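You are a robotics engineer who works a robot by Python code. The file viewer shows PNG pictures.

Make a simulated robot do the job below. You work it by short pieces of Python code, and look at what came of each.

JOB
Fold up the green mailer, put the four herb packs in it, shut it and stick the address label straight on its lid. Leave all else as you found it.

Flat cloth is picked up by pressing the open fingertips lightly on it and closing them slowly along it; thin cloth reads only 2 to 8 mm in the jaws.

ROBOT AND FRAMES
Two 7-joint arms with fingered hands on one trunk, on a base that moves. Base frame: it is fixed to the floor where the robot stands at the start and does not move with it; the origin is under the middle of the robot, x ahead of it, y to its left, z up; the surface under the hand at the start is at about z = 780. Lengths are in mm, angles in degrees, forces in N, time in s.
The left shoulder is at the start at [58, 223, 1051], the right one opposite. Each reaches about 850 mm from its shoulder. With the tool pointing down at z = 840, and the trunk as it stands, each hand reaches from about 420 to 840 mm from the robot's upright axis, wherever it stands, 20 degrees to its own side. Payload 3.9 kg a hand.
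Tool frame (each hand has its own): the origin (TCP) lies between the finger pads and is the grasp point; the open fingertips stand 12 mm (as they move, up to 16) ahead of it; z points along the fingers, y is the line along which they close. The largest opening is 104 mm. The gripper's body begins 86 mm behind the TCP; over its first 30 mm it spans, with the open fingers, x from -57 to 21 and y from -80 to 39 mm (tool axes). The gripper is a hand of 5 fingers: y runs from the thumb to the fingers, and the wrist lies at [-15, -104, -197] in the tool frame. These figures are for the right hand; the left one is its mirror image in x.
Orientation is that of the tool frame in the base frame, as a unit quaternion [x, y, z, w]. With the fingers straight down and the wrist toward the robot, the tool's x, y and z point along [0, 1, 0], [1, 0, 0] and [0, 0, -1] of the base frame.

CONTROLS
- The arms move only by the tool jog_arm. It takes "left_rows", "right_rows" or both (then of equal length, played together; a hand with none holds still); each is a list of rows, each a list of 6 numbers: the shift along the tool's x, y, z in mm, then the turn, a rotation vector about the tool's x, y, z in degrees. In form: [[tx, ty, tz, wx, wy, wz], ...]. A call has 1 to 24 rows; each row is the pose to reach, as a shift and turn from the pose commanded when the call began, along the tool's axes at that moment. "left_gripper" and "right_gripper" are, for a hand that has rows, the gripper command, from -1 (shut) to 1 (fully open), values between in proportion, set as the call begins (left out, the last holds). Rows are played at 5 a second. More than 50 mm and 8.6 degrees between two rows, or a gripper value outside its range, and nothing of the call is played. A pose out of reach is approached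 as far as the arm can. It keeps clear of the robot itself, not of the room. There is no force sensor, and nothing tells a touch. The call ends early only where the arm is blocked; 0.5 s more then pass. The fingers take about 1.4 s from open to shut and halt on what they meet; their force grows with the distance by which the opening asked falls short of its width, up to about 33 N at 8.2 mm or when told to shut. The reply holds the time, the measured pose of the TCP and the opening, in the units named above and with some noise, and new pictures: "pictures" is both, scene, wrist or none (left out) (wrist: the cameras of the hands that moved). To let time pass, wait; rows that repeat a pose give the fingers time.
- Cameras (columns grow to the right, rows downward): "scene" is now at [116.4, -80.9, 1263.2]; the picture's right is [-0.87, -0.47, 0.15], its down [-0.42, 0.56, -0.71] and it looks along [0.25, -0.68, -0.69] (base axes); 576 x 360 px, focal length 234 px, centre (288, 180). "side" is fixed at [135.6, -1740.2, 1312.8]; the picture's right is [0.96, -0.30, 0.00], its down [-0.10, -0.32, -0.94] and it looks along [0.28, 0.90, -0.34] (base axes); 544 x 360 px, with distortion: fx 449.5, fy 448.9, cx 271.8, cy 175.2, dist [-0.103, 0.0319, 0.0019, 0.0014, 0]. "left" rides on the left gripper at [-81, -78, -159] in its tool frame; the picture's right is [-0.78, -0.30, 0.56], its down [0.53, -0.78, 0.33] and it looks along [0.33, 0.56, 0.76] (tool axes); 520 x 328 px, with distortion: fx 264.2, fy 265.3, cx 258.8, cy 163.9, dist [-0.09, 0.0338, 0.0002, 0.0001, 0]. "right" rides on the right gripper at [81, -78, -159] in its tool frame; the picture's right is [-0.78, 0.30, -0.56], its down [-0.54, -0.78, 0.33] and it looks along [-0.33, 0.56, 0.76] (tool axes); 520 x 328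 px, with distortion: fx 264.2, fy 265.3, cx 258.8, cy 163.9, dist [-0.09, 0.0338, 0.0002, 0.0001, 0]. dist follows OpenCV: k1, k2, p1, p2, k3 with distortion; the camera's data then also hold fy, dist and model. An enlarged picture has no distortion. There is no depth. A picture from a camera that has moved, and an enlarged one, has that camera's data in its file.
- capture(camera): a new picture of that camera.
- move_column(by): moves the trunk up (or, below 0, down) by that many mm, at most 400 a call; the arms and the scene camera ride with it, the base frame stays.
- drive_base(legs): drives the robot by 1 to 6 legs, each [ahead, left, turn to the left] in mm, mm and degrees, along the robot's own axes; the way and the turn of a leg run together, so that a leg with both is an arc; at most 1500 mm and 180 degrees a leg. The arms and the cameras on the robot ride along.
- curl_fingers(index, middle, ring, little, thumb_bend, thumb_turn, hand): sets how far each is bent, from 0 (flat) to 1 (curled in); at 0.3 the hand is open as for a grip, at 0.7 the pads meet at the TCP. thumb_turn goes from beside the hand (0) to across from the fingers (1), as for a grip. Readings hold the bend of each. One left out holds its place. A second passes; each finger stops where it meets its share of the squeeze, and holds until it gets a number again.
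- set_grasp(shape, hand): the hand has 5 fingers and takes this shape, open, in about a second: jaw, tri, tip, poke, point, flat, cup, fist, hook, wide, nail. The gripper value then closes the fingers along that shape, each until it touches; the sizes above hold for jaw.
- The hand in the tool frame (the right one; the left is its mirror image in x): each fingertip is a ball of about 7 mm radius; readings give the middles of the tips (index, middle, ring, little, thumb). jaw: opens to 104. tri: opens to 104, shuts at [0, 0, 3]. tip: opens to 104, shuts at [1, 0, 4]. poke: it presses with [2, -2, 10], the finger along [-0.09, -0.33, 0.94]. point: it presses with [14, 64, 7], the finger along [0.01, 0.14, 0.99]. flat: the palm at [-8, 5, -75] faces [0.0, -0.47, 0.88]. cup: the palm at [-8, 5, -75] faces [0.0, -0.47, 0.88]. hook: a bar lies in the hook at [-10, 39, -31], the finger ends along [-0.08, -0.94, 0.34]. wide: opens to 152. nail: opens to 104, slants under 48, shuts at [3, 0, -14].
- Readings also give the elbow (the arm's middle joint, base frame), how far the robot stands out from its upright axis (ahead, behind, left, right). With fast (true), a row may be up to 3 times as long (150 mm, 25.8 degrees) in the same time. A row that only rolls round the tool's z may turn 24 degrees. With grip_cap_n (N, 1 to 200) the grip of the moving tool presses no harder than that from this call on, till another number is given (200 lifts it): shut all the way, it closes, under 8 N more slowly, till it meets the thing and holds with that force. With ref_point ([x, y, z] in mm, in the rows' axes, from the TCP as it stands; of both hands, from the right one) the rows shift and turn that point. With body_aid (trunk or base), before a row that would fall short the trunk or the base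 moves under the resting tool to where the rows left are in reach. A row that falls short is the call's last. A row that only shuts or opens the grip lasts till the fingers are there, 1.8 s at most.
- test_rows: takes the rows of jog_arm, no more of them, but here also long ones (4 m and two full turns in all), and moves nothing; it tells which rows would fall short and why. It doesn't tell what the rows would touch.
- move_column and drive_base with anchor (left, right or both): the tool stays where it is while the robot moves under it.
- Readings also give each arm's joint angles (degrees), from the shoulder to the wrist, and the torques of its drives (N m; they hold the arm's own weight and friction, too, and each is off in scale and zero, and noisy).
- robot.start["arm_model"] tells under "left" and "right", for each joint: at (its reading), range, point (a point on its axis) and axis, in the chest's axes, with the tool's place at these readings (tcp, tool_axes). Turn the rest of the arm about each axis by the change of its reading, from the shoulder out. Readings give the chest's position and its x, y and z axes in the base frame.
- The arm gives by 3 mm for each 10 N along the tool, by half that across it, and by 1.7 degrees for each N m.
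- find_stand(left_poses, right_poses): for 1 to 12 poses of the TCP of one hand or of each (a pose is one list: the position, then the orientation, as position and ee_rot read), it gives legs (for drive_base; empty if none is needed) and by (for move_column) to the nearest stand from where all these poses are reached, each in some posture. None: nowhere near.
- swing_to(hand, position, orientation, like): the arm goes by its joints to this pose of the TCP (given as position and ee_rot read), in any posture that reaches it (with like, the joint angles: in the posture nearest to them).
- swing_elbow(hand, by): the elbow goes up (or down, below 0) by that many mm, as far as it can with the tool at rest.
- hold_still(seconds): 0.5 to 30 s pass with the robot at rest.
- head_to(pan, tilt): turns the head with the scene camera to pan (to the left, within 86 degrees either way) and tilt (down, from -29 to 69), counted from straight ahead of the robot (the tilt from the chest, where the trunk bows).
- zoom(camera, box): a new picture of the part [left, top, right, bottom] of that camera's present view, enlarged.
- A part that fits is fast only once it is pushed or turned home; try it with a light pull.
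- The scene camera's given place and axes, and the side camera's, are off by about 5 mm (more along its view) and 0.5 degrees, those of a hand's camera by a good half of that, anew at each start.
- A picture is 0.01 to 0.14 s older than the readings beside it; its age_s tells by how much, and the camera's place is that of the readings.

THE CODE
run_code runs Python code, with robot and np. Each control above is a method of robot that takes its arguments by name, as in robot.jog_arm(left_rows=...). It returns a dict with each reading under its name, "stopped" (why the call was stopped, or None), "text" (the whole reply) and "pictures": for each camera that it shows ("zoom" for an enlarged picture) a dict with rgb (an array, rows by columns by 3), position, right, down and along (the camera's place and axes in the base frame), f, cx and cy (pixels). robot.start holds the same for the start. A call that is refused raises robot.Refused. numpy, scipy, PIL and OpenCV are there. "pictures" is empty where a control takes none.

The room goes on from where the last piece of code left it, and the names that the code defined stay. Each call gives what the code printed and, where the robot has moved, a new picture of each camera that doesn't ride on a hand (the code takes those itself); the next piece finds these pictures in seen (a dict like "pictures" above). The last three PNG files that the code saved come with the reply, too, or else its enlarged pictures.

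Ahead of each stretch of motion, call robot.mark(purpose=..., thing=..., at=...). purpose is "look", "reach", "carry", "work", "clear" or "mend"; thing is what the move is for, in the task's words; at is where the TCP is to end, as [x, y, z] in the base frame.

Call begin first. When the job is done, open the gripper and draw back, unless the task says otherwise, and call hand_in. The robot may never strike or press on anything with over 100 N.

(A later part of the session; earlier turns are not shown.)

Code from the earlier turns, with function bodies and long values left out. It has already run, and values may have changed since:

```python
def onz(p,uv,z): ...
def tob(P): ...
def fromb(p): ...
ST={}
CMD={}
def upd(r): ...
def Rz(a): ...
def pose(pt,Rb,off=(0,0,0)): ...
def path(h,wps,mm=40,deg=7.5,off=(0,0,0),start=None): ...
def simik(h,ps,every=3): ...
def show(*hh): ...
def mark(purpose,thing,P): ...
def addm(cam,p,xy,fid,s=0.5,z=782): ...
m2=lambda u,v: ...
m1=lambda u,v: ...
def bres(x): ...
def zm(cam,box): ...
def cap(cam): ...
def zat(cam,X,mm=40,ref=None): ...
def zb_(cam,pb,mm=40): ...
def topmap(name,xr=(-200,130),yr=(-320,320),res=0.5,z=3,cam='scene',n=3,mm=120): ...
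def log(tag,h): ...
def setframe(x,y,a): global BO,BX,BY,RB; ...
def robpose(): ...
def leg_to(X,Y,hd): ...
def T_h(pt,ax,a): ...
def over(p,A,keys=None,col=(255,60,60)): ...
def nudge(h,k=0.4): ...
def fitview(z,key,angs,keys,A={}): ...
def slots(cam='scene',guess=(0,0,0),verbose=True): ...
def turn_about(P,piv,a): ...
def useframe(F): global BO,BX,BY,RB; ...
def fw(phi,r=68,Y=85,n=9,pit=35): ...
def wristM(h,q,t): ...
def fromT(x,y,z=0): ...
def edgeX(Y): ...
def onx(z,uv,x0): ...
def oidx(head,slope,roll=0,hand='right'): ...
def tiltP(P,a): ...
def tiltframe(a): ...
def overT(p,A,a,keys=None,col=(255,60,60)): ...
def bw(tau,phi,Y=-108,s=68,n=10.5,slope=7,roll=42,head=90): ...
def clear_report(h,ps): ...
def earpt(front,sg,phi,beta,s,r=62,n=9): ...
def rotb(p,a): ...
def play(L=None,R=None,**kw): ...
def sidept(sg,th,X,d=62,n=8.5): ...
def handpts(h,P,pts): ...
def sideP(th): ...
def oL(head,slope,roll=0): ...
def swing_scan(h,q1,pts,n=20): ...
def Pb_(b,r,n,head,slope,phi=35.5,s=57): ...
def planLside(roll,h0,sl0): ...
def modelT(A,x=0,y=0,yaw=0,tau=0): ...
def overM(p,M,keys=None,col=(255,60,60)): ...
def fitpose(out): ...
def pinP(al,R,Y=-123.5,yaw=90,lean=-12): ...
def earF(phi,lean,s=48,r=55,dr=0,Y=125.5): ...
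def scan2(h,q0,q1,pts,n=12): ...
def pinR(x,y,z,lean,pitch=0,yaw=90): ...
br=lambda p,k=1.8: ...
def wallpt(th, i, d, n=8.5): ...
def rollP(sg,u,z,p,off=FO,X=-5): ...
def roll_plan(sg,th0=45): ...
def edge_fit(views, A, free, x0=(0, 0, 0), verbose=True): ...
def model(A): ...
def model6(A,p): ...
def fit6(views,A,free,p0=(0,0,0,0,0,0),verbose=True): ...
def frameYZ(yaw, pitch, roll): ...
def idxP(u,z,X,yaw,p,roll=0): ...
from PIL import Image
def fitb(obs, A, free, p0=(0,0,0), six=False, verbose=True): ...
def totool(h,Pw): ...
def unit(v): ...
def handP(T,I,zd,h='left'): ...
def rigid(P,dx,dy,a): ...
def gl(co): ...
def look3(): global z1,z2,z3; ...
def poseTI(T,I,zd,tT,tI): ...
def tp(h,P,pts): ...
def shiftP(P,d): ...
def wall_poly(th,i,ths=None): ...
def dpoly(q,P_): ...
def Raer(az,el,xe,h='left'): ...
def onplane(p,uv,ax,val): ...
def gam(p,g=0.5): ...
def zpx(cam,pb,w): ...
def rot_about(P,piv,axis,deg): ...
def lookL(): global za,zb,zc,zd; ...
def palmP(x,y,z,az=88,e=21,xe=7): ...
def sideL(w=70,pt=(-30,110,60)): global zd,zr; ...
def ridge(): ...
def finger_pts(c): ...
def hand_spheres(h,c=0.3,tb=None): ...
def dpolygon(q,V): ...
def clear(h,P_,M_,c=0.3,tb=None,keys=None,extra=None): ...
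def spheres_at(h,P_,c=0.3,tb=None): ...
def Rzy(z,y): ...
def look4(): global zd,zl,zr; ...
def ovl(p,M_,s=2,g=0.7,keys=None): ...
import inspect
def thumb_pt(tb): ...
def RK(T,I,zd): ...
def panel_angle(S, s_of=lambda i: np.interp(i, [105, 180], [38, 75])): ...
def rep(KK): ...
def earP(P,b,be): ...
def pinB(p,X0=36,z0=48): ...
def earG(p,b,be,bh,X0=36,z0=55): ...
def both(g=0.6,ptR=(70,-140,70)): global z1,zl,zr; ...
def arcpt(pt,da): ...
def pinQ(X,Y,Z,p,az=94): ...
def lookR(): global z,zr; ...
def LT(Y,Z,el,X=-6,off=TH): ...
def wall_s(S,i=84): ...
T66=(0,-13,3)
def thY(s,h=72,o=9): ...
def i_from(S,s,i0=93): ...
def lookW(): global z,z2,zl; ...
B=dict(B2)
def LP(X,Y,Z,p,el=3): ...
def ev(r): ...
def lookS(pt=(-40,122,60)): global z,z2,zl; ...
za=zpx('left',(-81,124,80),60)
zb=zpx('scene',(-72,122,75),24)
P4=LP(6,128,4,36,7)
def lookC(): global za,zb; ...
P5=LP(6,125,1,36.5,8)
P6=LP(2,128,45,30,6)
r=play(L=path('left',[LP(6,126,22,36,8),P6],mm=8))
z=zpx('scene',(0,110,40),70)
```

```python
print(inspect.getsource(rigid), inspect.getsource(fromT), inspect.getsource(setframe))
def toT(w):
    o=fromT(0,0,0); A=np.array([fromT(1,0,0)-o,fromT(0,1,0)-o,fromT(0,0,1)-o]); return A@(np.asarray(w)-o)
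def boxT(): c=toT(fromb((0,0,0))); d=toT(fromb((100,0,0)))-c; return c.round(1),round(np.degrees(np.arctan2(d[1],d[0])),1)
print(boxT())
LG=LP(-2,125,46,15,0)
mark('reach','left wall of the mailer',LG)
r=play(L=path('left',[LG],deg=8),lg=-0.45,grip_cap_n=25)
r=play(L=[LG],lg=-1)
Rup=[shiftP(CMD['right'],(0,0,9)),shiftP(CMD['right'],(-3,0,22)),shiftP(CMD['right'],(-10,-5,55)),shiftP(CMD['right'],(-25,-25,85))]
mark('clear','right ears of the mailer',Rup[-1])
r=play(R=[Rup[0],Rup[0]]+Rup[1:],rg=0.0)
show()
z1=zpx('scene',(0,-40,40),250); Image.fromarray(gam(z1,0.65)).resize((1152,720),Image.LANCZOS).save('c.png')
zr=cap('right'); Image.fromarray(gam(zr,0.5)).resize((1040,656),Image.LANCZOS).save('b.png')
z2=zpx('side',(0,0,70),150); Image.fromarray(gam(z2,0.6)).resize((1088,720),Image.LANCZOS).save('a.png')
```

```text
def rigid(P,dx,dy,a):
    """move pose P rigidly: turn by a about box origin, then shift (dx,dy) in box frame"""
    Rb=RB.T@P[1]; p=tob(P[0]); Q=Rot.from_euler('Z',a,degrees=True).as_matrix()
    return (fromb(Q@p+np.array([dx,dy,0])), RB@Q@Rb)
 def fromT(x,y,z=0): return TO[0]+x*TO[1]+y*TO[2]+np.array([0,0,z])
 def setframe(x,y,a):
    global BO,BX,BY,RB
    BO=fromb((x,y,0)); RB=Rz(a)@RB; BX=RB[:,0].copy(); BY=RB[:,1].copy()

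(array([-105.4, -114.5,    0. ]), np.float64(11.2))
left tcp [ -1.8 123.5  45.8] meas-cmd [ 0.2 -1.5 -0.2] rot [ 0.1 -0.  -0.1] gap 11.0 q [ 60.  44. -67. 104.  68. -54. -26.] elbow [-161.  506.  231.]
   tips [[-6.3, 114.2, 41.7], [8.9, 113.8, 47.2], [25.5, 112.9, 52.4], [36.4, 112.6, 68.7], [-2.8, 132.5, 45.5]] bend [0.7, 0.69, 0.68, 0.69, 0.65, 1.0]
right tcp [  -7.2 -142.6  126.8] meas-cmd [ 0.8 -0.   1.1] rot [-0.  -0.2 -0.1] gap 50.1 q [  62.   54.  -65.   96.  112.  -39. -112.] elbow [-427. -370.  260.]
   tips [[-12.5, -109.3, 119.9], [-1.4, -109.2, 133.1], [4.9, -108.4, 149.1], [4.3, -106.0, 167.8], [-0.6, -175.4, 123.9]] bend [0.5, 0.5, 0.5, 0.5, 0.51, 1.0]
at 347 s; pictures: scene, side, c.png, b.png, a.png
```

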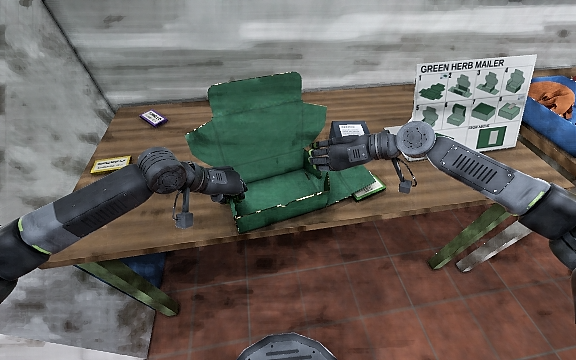

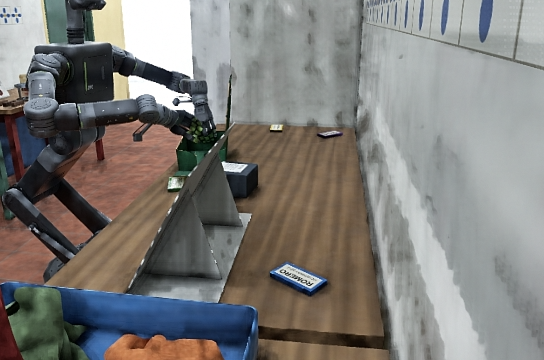

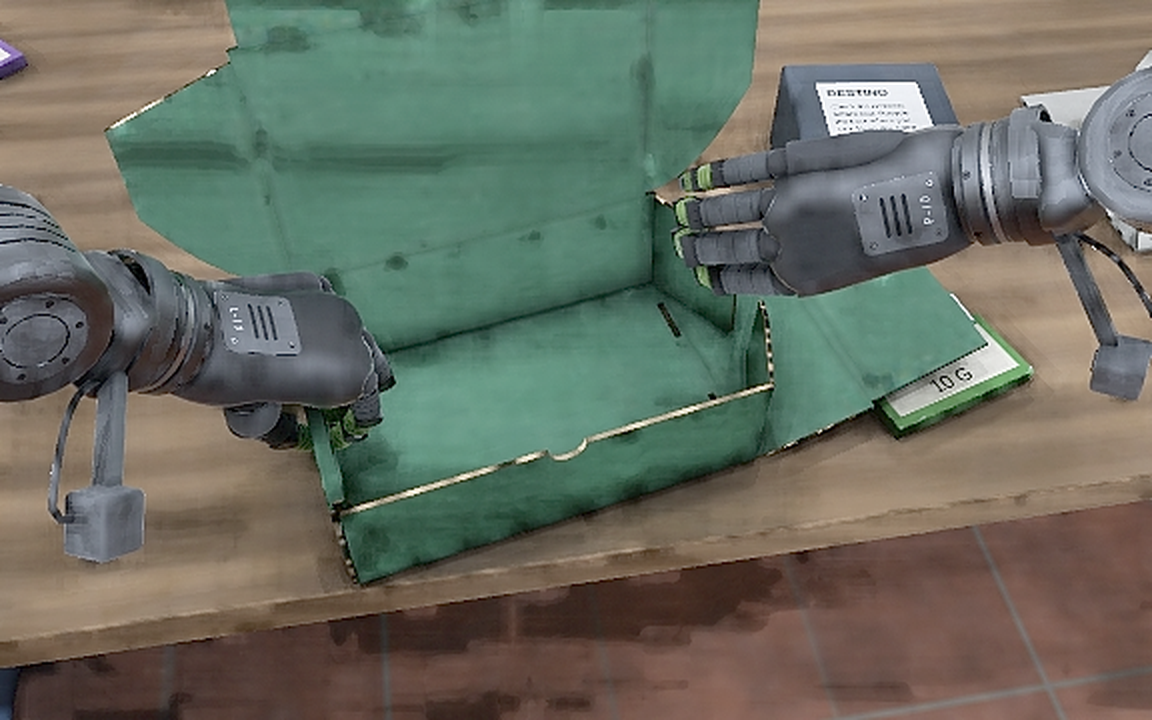

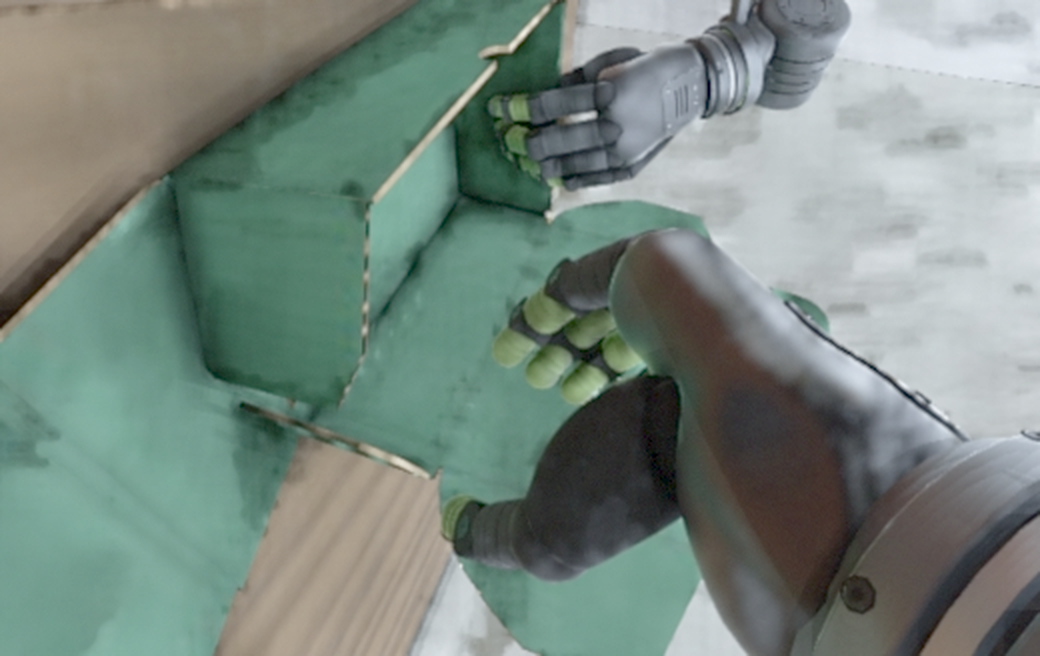

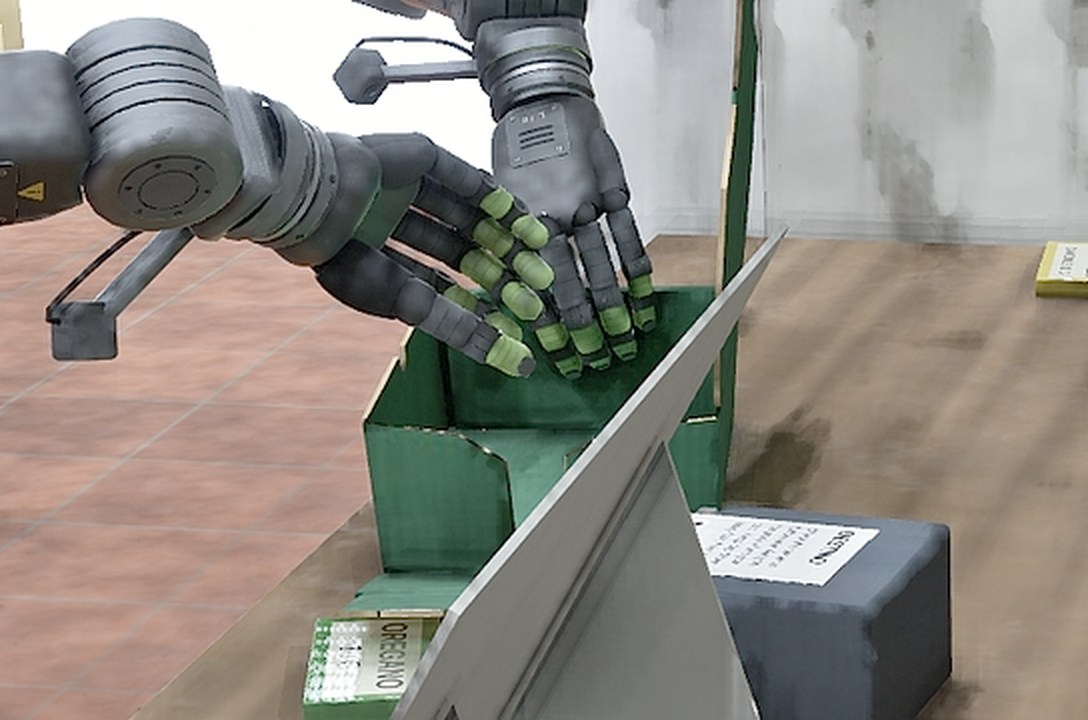

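```python
a=11.2; dx,dy=164*np.sin(np.radians(a)),164*np.cos(np.radians(a))
Lm=[rigid(CMD['left'],dx*f,dy*f,-a*g) for f,g in [(0.08,0),(0.22,0.08),(0.4,0.25),(0.6,0.5),(0.78,0.75),(0.92,0.92),(1,1)]]
Lm=Lm+[shiftP(Lm[-1],(0,0,-4))]
setframe(dx,dy,-a); print(boxT())
B.update(sL=90,iL=180,efL=90,ebL=90,sR=10,iR=0,efR=63,ebR=66,f=85.5,b=85.5); M=model(B)
def RT(Y,Z,el,X=-4,off=T66,p=0): return pose((X,-Y,Z),Raer(90,el,-p),off)
Rpre=RT(325,75,42)
pr=path('right',[Rpre],deg=7.5)
print(len(pr)); simik('right',pr+path('right',[RT(310,20,42),RT(283,19,42),RT(260,70,45),RT(180,80,45),RT(290,14,43),RT(200,13,43),RT(192,35,55)],start=Rpre),4); simik('left',Lm,3)
mark('carry','the mailer',Lm[-1])
r=play(L=Lm); 
mark('reach','right inner wall of the mailer',Rpre)
r=play(R=pr,rg=1.0,grip_cap_n=10)
upd(robot.curl_fingers(index=0.28,middle=0.28,ring=0.28,little=0.28,thumb_bend=0.66,hand='right'))
show()
def lookRW(pt=(-10,-170,50),w=140):
    global z,zr,z2
    z=zpx('scene',pt,w); Image.fromarray(gam(z,0.6)).resize((1152,720),Image.LANCZOS).save('b.png')
    zr=cap('right'); Image.fromarray(gam(zr,0.55)).resize((1040,656),Image.LANCZOS).save('a.png')
    z2=zpx('side',(0,-100,70),110); Image.fromarray(gam(z2,0.6)).resize((1088,720),Image.LANCZOS).save('c.png')
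lookRW(w=200)
```

```text
(array([-105.4,   49.5,    0. ]), np.float64(0.0))
9
0 [  62.   52.  -63.   92.  118.  -44. -112.] 0.0 elbow [-343. -603.  255.] wrist [ -75. -462.  253.]
4 [  62.   46.  -61.   74.  134.  -63. -107.] 0.0 elbow [-318. -579.  241.] wrist [ -26. -498.  223.]
8 [ 62.  36. -62.  50. 146. -83. -99.] 0.0 elbow [-286. -537.  224.] wrist [  11. -527.  163.]
12 [  59.   31.  -62.   50.  145.  -77. -101.] 0.0 elbow [-280. -513.  203.] wrist [  11. -476.  127.]
16 [ 60.  28. -63.  61. 144. -65. -94.] 0.0 elbow [-268. -495.  202.] wrist [  11. -386.  157.]
20 [  58.   29.  -63.   41.  145.  -82. -106.] 0.0 elbow [-275. -501.  197.] wrist [  11. -493.   98.]
24 [  56.   23.  -61.   47.  147.  -74. -105.] 0.0 elbow [-271. -470.  177.] wrist [  11. -407.   86.]
25 [  55.   21.  -59.   44.  150.  -77. -107.] 0.0 elbow [-272. -461.  171.] wrist [  11. -409.   75.]
0 [ 60.  46. -67. 104.  69. -54. -28.] 0.0 elbow [-263.  310.  231.] wrist [-82.  67. 240.]
3 [ 58.  55. -63.  99.  88. -54. -53.] 0.0 elbow [-296.  349.  248.] wrist [-61. 159. 240.]
6 [ 57.  59. -59.  89. 101. -60. -74.] 0.0 elbow [-310.  362.  255.] wrist [-38. 229. 240.]
7 [ 56.  58. -59.  89. 101. -60. -74.] 0.0 elbow [-311.  362.  254.] wrist [-38. 229. 236.]
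left tcp [ -1.8 125.8  44. ] meas-cmd [0.2 0.8 2. ] rot [ 0.1  0.2 -0. ] gap 10.7 q [ 58.  59. -60.  89. 102. -60. -74.] elbow [-310.  360.  257.]
   tips [[-7.5, 116.6, 39.8], [9.0, 115.6, 43.9], [25.5, 115.5, 50.1], [36.5, 115.0, 66.8], [-1.0, 135.2, 42.9]] bend [0.7, 0.7, 0.67, 0.69, 0.66, 1.0]
right tcp [  -4.6 -317.5   86.7] meas-cmd [-0.6 -0.1  0.8] rot [-0.1 -0.3  0.1] gap 63.3 q [ 61.  36. -59.  50. 143. -83. -98.] elbow [-289. -535.  220.]
   tips [[-10.4, -270.8, 125.8], [6.5, -268.6, 124.9], [21.5, -270.9, 127.9], [39.0, -287.1, 140.5], [-11.3, -326.0, 72.0]] bend [0.28, 0.28, 0.28, 0.28, 0.67, 0.97]
at 352 s; pictures: scene, side, b.png, a.png, c.png
```

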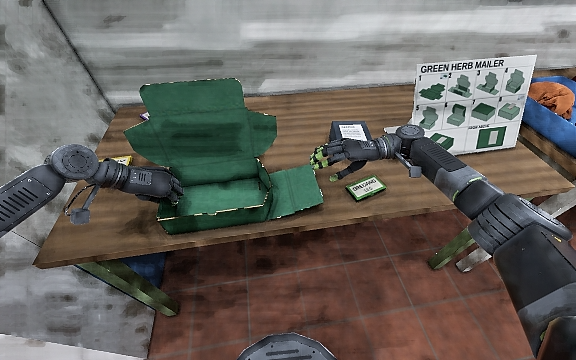

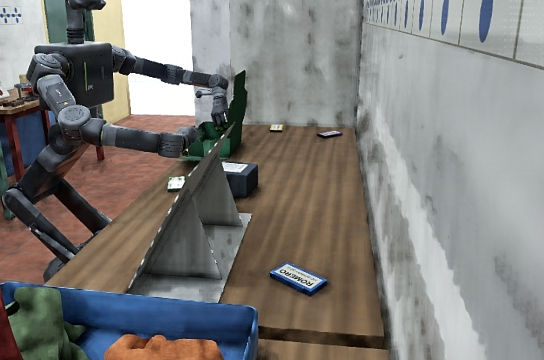

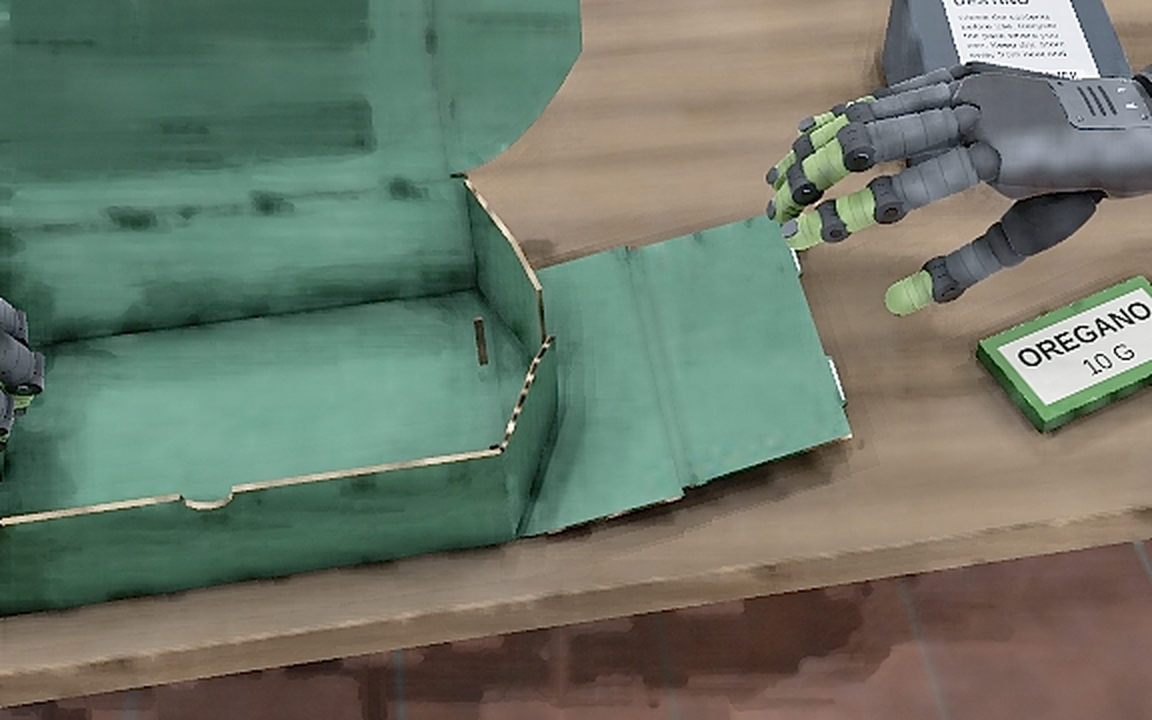

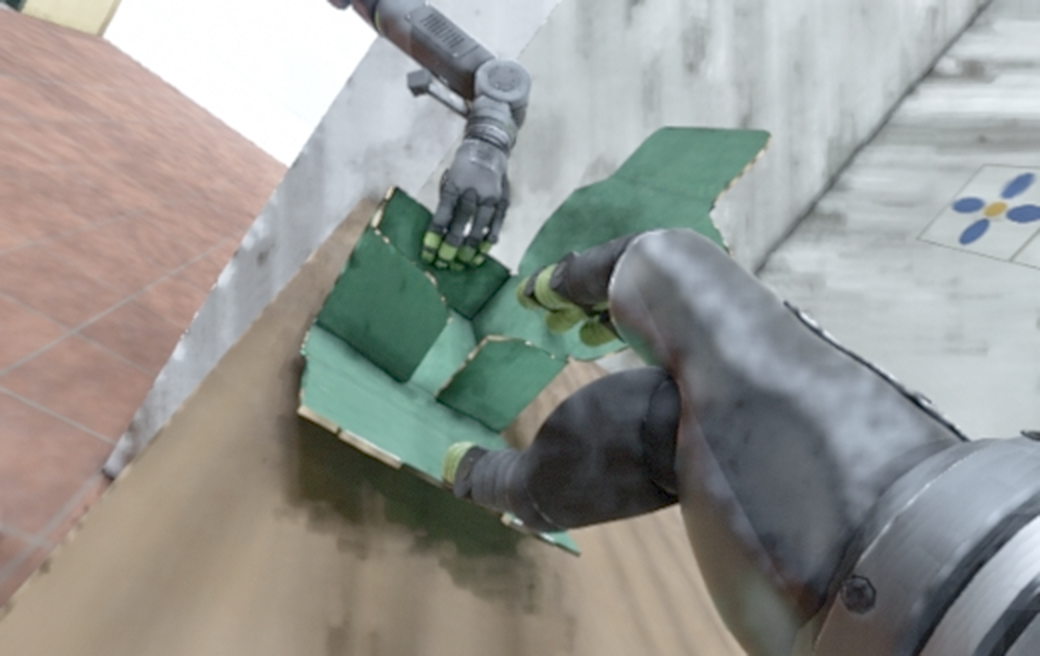

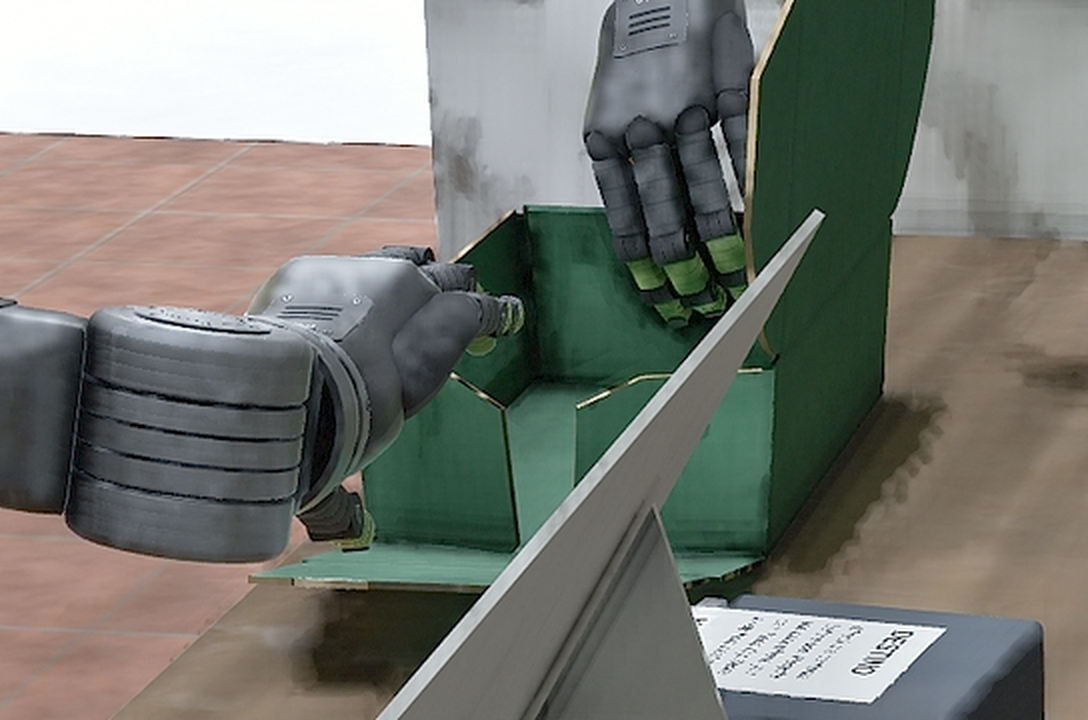

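```python
obs=[(z,'f',1,(503,451)),(z,'f',0,(519,540)),(z,'b',0,(477,288)),(z,'b',1,(466,177)),(z,'slot',6,(478,319)),(z,'slot',8,(484,364)),(z,'iR',11,(850,435)),(z,'sR',3,(681,497)),(z,'efR',3,(549,339)),(z,'ebR',3,(540,288)),
(zr,'f',1,(374,228)),(zr,'f',2,(392,188)),(zr,'iR',11,(299,410)),(zr,'iR',2,(580,553)),(zr,'b',1,(568,360)),(zr,'efR',2,(406,381)),(zr,'ebR',2,(438,398)),(zr,'ebR',3,(490,337)),(zr,'b',0,(500,435)),
(z2,'iR',11,(250,579)),(z2,'b',1,(773,369)),(z2,'b',0,(767,555)),(z2,'f',2,(516,211))]
x,B2,M2=fitb(obs,B,['f','b','sR','efR','ebR','iR'],six=True)
Image.fromarray(ovl(z,M2)).save('b.png');Image.fromarray(ovl(zr,M2)).save('a.png')
print(M2['sR'].round(),M2['iR'][[0,1,2,11]].round(),M2['efR'].round(),M2['ebR'].round())
print('oregano',[tob(onz(z,(u/2-.25,v/2-.25),780.8+16)).round() for u,v in[(977,342),(1047,418)]])
```

```text
pose [ 4.3  0.3  1.4 -1.7 -0.5 -0.5] {'f': np.float64(87.4), 'b': np.float64(85.1), 'sR': np.float64(12.0), 'efR': np.float64(66.8), 'ebR': np.float64(67.8), 'iR': np.float64(1.7)}
res [[-1.5, 0.1], [-3.1, -0.3], [1.3, 0.2], [-1.4, 0.2], [-0.9, -0.9], [-0.8, 0.1], [0.5, 0.6], [0.1, 0.1], [-0.1, -0.4], [-1.0, -0.1], [0.0, 0.3], [0.7, -0.8], [-0.4, -0.0], [2.3, 2.2], [0.7, 2.8], [0.5, 3.0], [-0.4, 0.0], [0.1, 2.3], [-0.4, 0.8], [-2.5, -1.2], [-1.3, -2.9], [-2.4, -0.8], [-2.1, 0.9]]
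[[ -76. -130.    0.]
 [  90. -126.    2.]
 [  92. -205.   19.]
 [ -74. -209.   18.]] [[ -70. -216.   19.]
 [  88. -212.   21.]
 [  88. -289.   40.]
 [ -65. -292.   39.]] [[ -74. -127.    4.]
 [  -7. -154.    7.]
 [  -4. -155.   12.]
 [  -7. -155.   67.]
 [ -30. -146.   77.]
 [ -78. -127.   78.]] [[  89. -123.    5.]
 [  23. -152.   10.]
 [  20. -154.   15.]
 [  24. -153.   70.]
 [  47. -143.   80.]
 [  95. -122.   80.]]
oregano [array([  -1., -380.,   16.]), array([ -54., -400.,   16.])]
at 352 s; pictures: b.png, a.png
```

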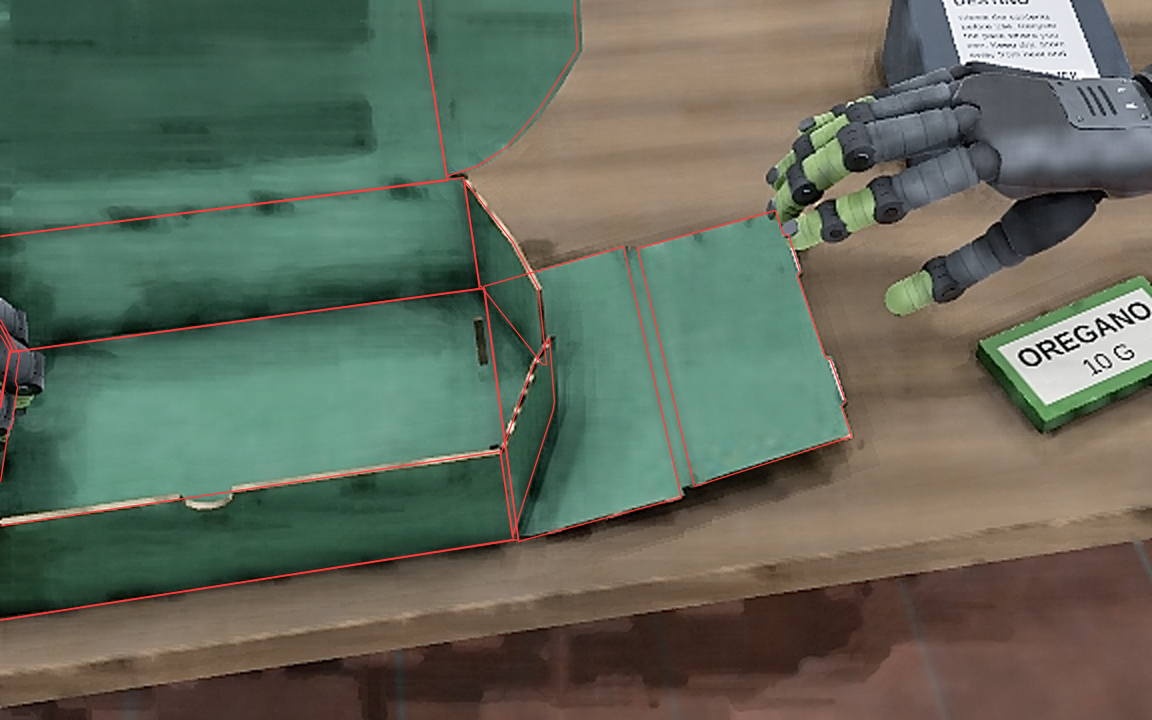

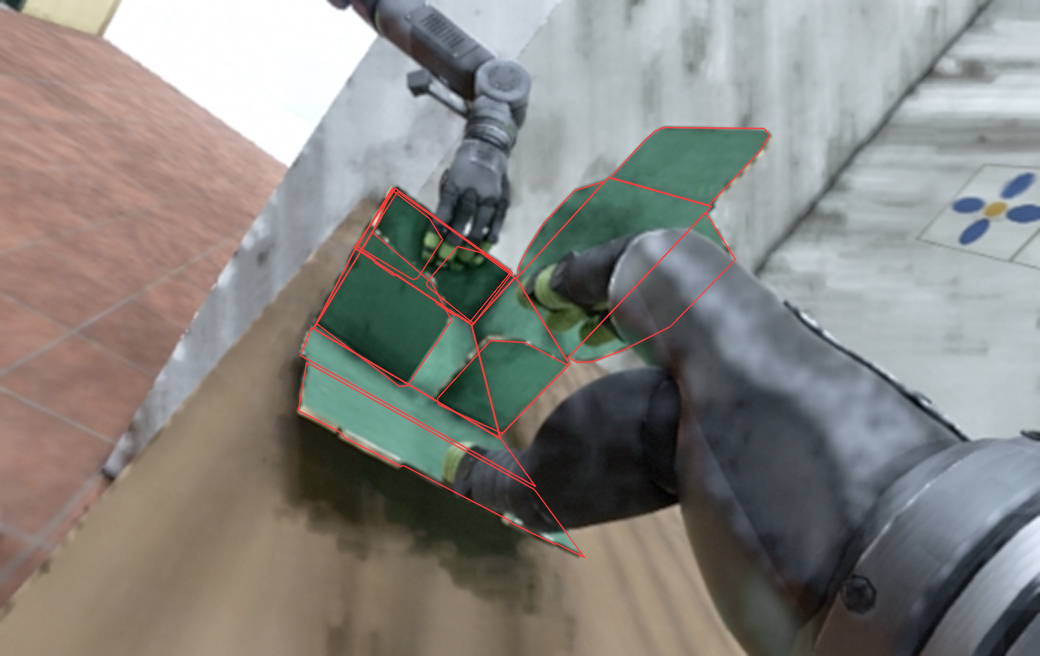

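```python
setframe(x[0],x[1],x[2]); B=dict(B2); M=model(B)
A1=[RT(314,30,42),RT(281,26,42)]
A2=[RT(*p,45) for p in[(278,40),(271,54),(257,72),(244,82),(231,88),(216,91),(202,91),(188,88),(177,83)]]
mark('work','right inner wall of the mailer',A2[-1])
r=play(R=path('right',A1,mm=24,off=T66)+A2[:5])
show(); lookRW(w=200)
za=zpx('left',(-81,124,80),90); Image.fromarray(gam(za,0.55)).resize((1040,656),Image.LANCZOS).save('c.png')
```

```text
left tcp [ -1.4 128.2  44.3] meas-cmd [1.8 3.4 2.3] rot [-0.   0.1  0.1] gap 9.8 q [ 58.  59. -60.  89. 102. -60. -75.] elbow [-307.  370.  262.]
   tips [[-6.3, 120.2, 40.5], [8.5, 119.7, 44.9], [25.4, 120.5, 51.8], [36.6, 116.5, 67.1], [-1.7, 138.9, 41.7]] bend [0.7, 0.7, 0.7, 0.69, 0.65, 1.0]
right tcp [  -5.7 -222.1   98.8] meas-cmd [-1.7  1.8 -0.5] rot [0.  0.1 0.2] gap 55.4 q [ 59.  28. -55.  55. 139. -76. -93.] elbow [-287. -494.  202.]
   tips [[-11.3, -177.6, 140.4], [5.6, -175.3, 139.6], [20.6, -177.8, 142.4], [38.5, -195.0, 155.0], [-9.4, -226.4, 90.0]] bend [0.28, 0.28, 0.28, 0.28, 0.69, 0.99]
at 355 s; pictures: scene, side, b.png, a.png, c.png
```

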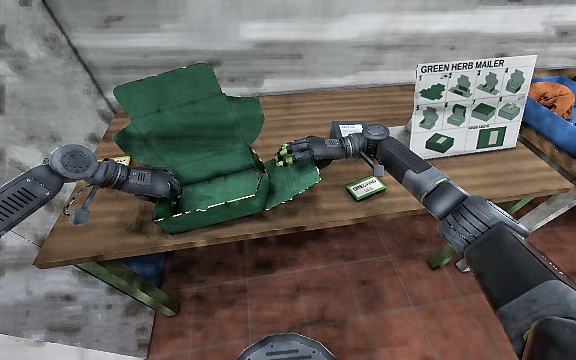

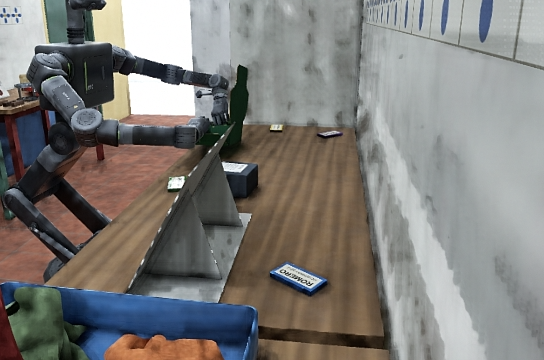

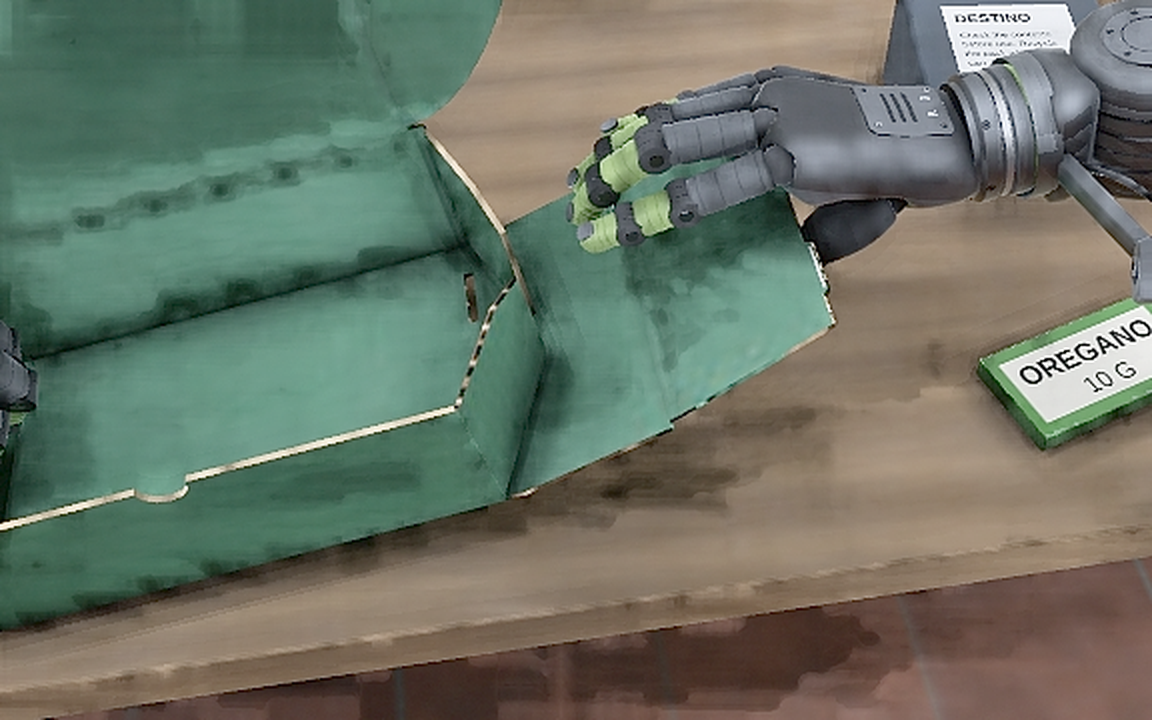

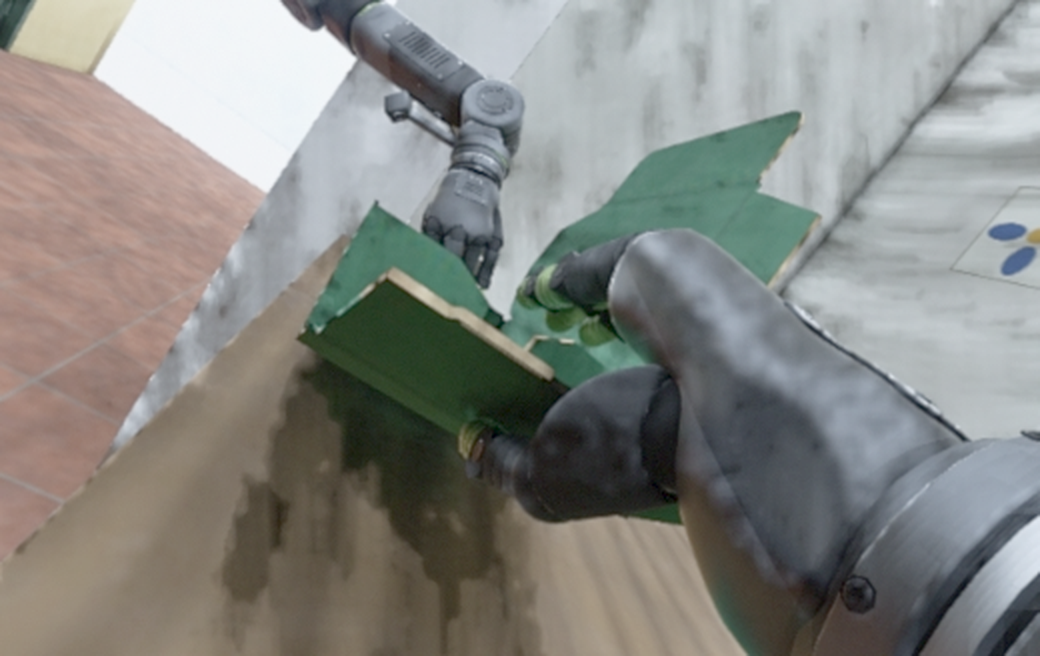

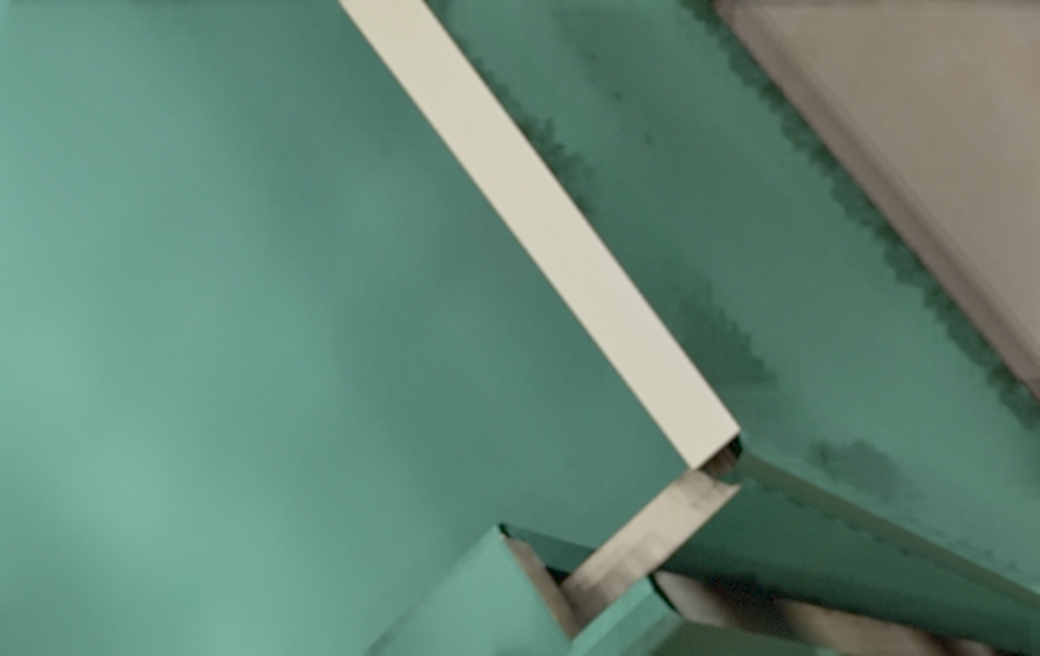

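```python
mark('mend','floor of the mailer',LP(-5,10,8,3,0))
r=play(R=[A2[3],A2[2],A2[1],RT(279,38,44),RT(281,27,43)])
LF=LP(-8,10,8,3,0)
pl=[shiftP(CMD['left'],(0,0,3)),shiftP(CMD['left'],(0,0,5))]+path('left',[LP(-4,122,103,10,0),LP(-6,70,108,6,0)],mm=30,start=shiftP(CMD['left'],(0,0,5)))
r=play(L=pl,lg=-0.4)
z=zpx('scene',(0,-60,40),260); Image.fromarray(ovl(z,M,g=0.6)).save('b.png')
show()
```

```text
left tcp [ -6.5  68.9 108.5] meas-cmd [-0.5 -1.1  0.5] rot [-0.2 -0.  -0. ] gap 31.1 q [ 68.  52. -62.  89. 101. -71. -57.] elbow [-263.  339.  274.]
   tips [[-12.1, 46.1, 104.2], [4.6, 46.3, 106.0], [21.0, 45.6, 110.9], [34.6, 43.4, 125.0], [-6.6, 91.9, 105.3]] bend [0.58, 0.58, 0.58, 0.58, 0.57, 1.0]
right tcp [  -4.6 -273.    37.7] meas-cmd [-0.6  0.6 -0.4] rot [ 0.1 -0.   0.1] gap 60.0 q [  58.   25.  -54.   39.  137.  -86. -103.] elbow [-284. -479.  192.]
   tips [[-10.2, -227.1, 77.7], [6.7, -224.9, 76.9], [21.7, -227.2, 79.8], [39.5, -244.1, 93.0], [-10.0, -280.2, 25.2]] bend [0.28, 0.28, 0.28, 0.28, 0.67, 0.98]
at 359 s; pictures: scene, side, b.png
```

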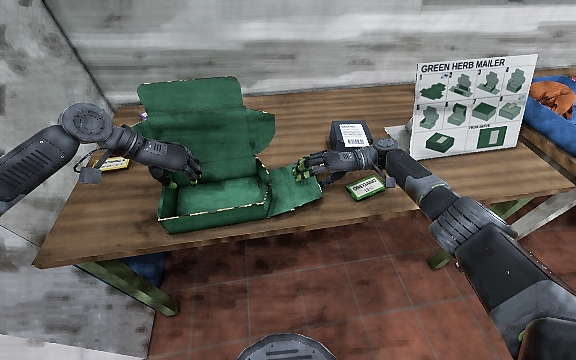

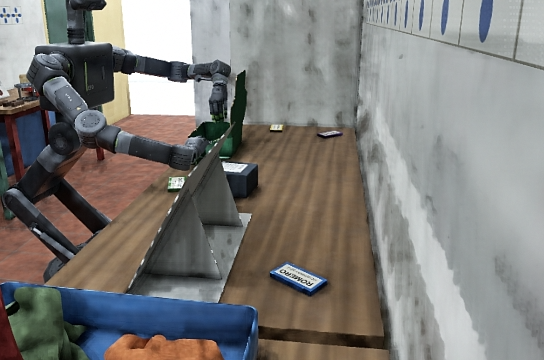

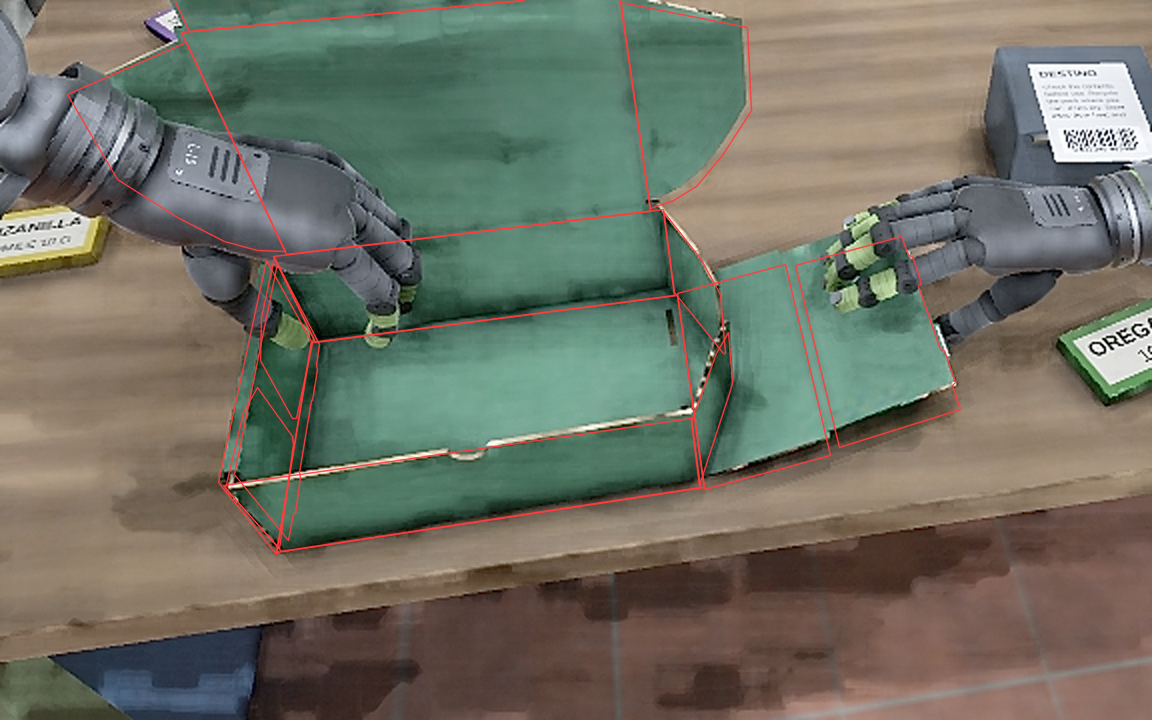

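```python
LF=LP(-8,22,7,2,0)
r=play(L=path('left',[LP(-8,30,70,3,0),LP(-8,22,25,2,0)],mm=45)+[LP(-8,22,13,2,0),LF])
mark('work','right inner wall of the mailer',A2[-1])
r=play(R=A2[:5])
show(); lookRW(w=200)
```

```text
left tcp [-5.9 21.1 14.6] meas-cmd [ 2.1 -0.9  7.6] rot [-0.2 -0.4  0. ] gap 32.2 q [ 62.  43. -66.  80.  98. -64. -60.] elbow [-248.  301.  234.]
   tips [[-12.1, -1.6, 10.5], [5.1, -1.5, 11.4], [21.7, -2.2, 15.2], [36.2, -4.5, 28.4], [-6.8, 44.1, 12.1]] bend [0.58, 0.58, 0.58, 0.58, 0.57, 1.0]
right tcp [  -4.5 -223.1  100.2] meas-cmd [-0.5  0.9  0.9] rot [-0.3 -0.   0.2] gap 59.2 q [ 59.  28. -54.  54. 138. -76. -92.] elbow [-285. -489.  201.]
   tips [[-10.2, -178.3, 141.5], [6.7, -176.1, 140.7], [21.7, -178.5, 143.5], [39.6, -195.7, 156.3], [-7.3, -230.3, 89.6]] bend [0.28, 0.28, 0.28, 0.28, 0.67, 0.99]
at 362 s; pictures: scene, side, b.png, a.png, c.png
```

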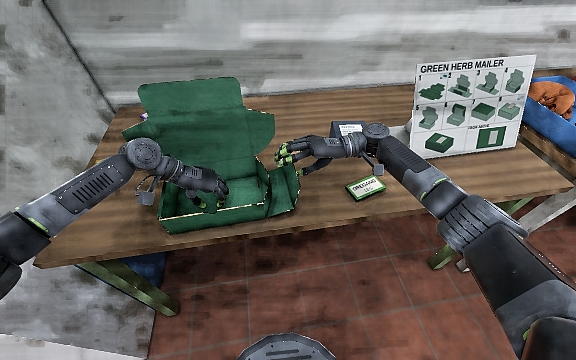

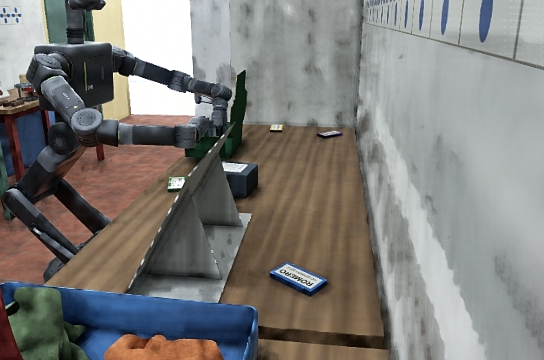

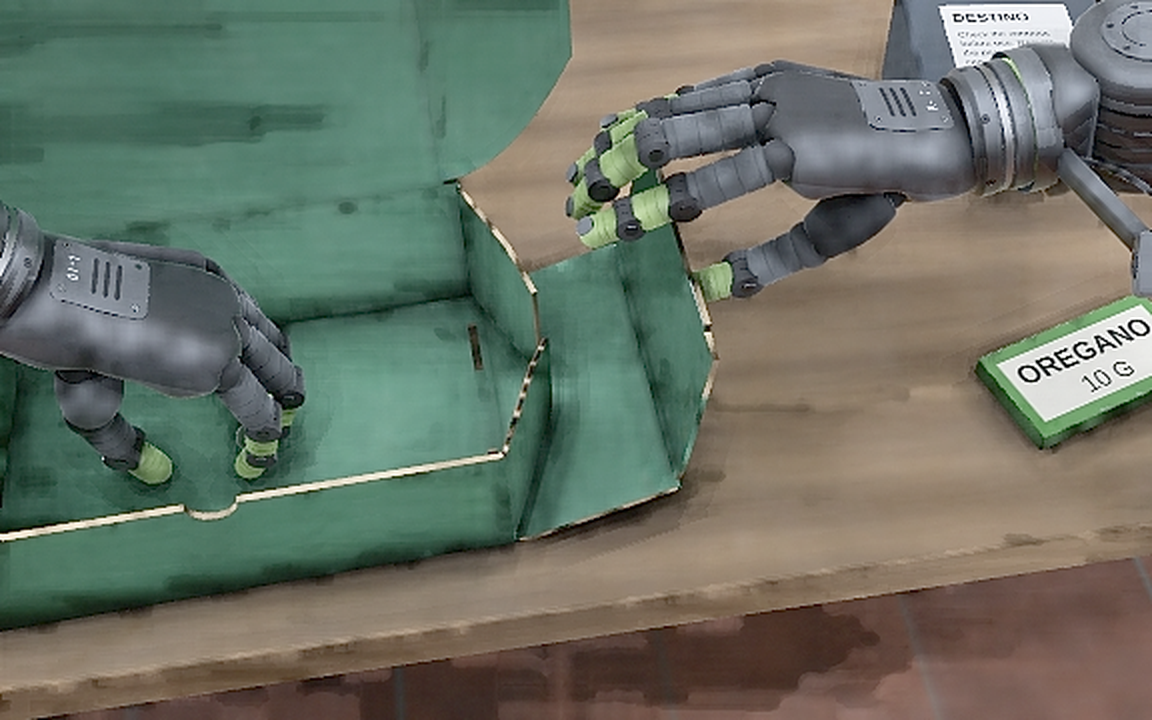

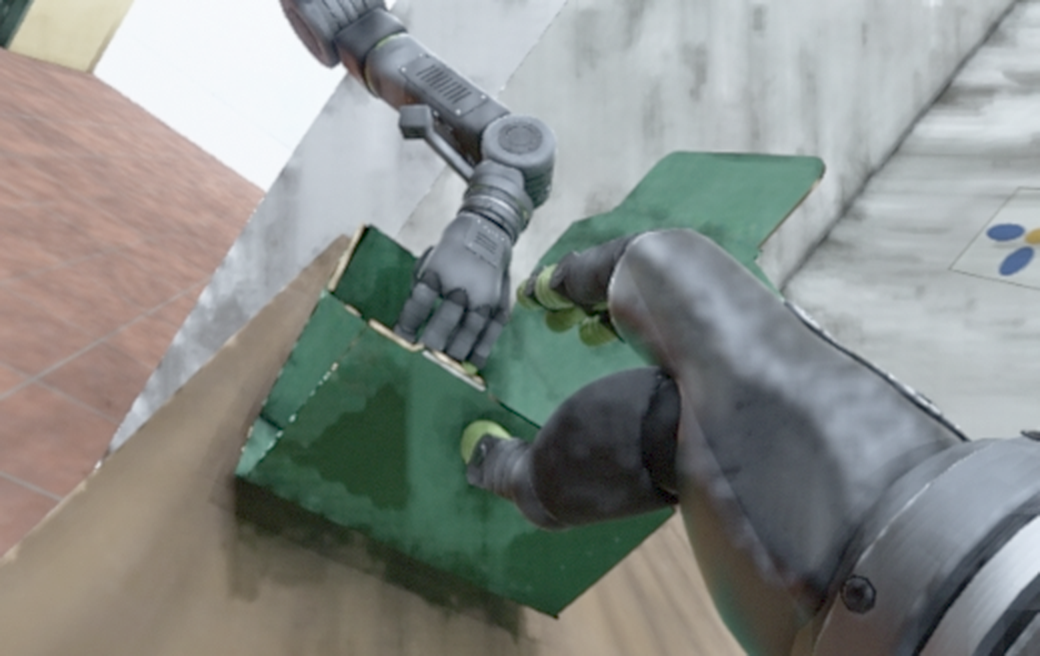

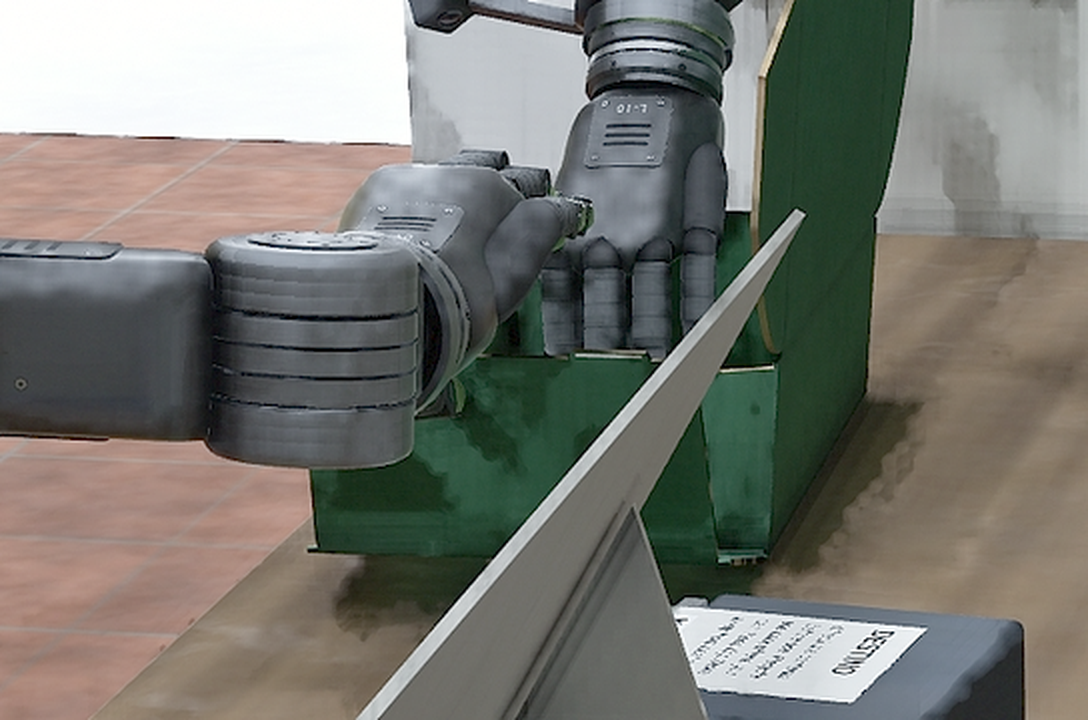

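```python
back=path('right',[RT(215,95,45),RT(255,88,45),RT(292,68,44),RT(303,42,43)],mm=40,off=T66,start=A2[-1])
r=play(R=A2[5:]+[RT(168,78,45)]+back)
show('right'); lookRW(w=200)
```

```text
right tcp [  -5.3 -296.7   54.2] meas-cmd [-1.3 -1.1  1.1] rot [0.4 0.2 0. ] gap 60.6 q [  60.   27.  -55.   37.  138.  -88. -103.] elbow [-282. -489.  202.]
   tips [[-12.1, -250.5, 95.6], [5.3, -248.7, 92.5], [21.2, -251.2, 96.4], [39.0, -268.1, 109.5], [-10.9, -304.4, 43.3]] bend [0.28, 0.29, 0.28, 0.28, 0.66, 0.98]
at 366 s; pictures: scene, side, b.png, a.png, c.png
```

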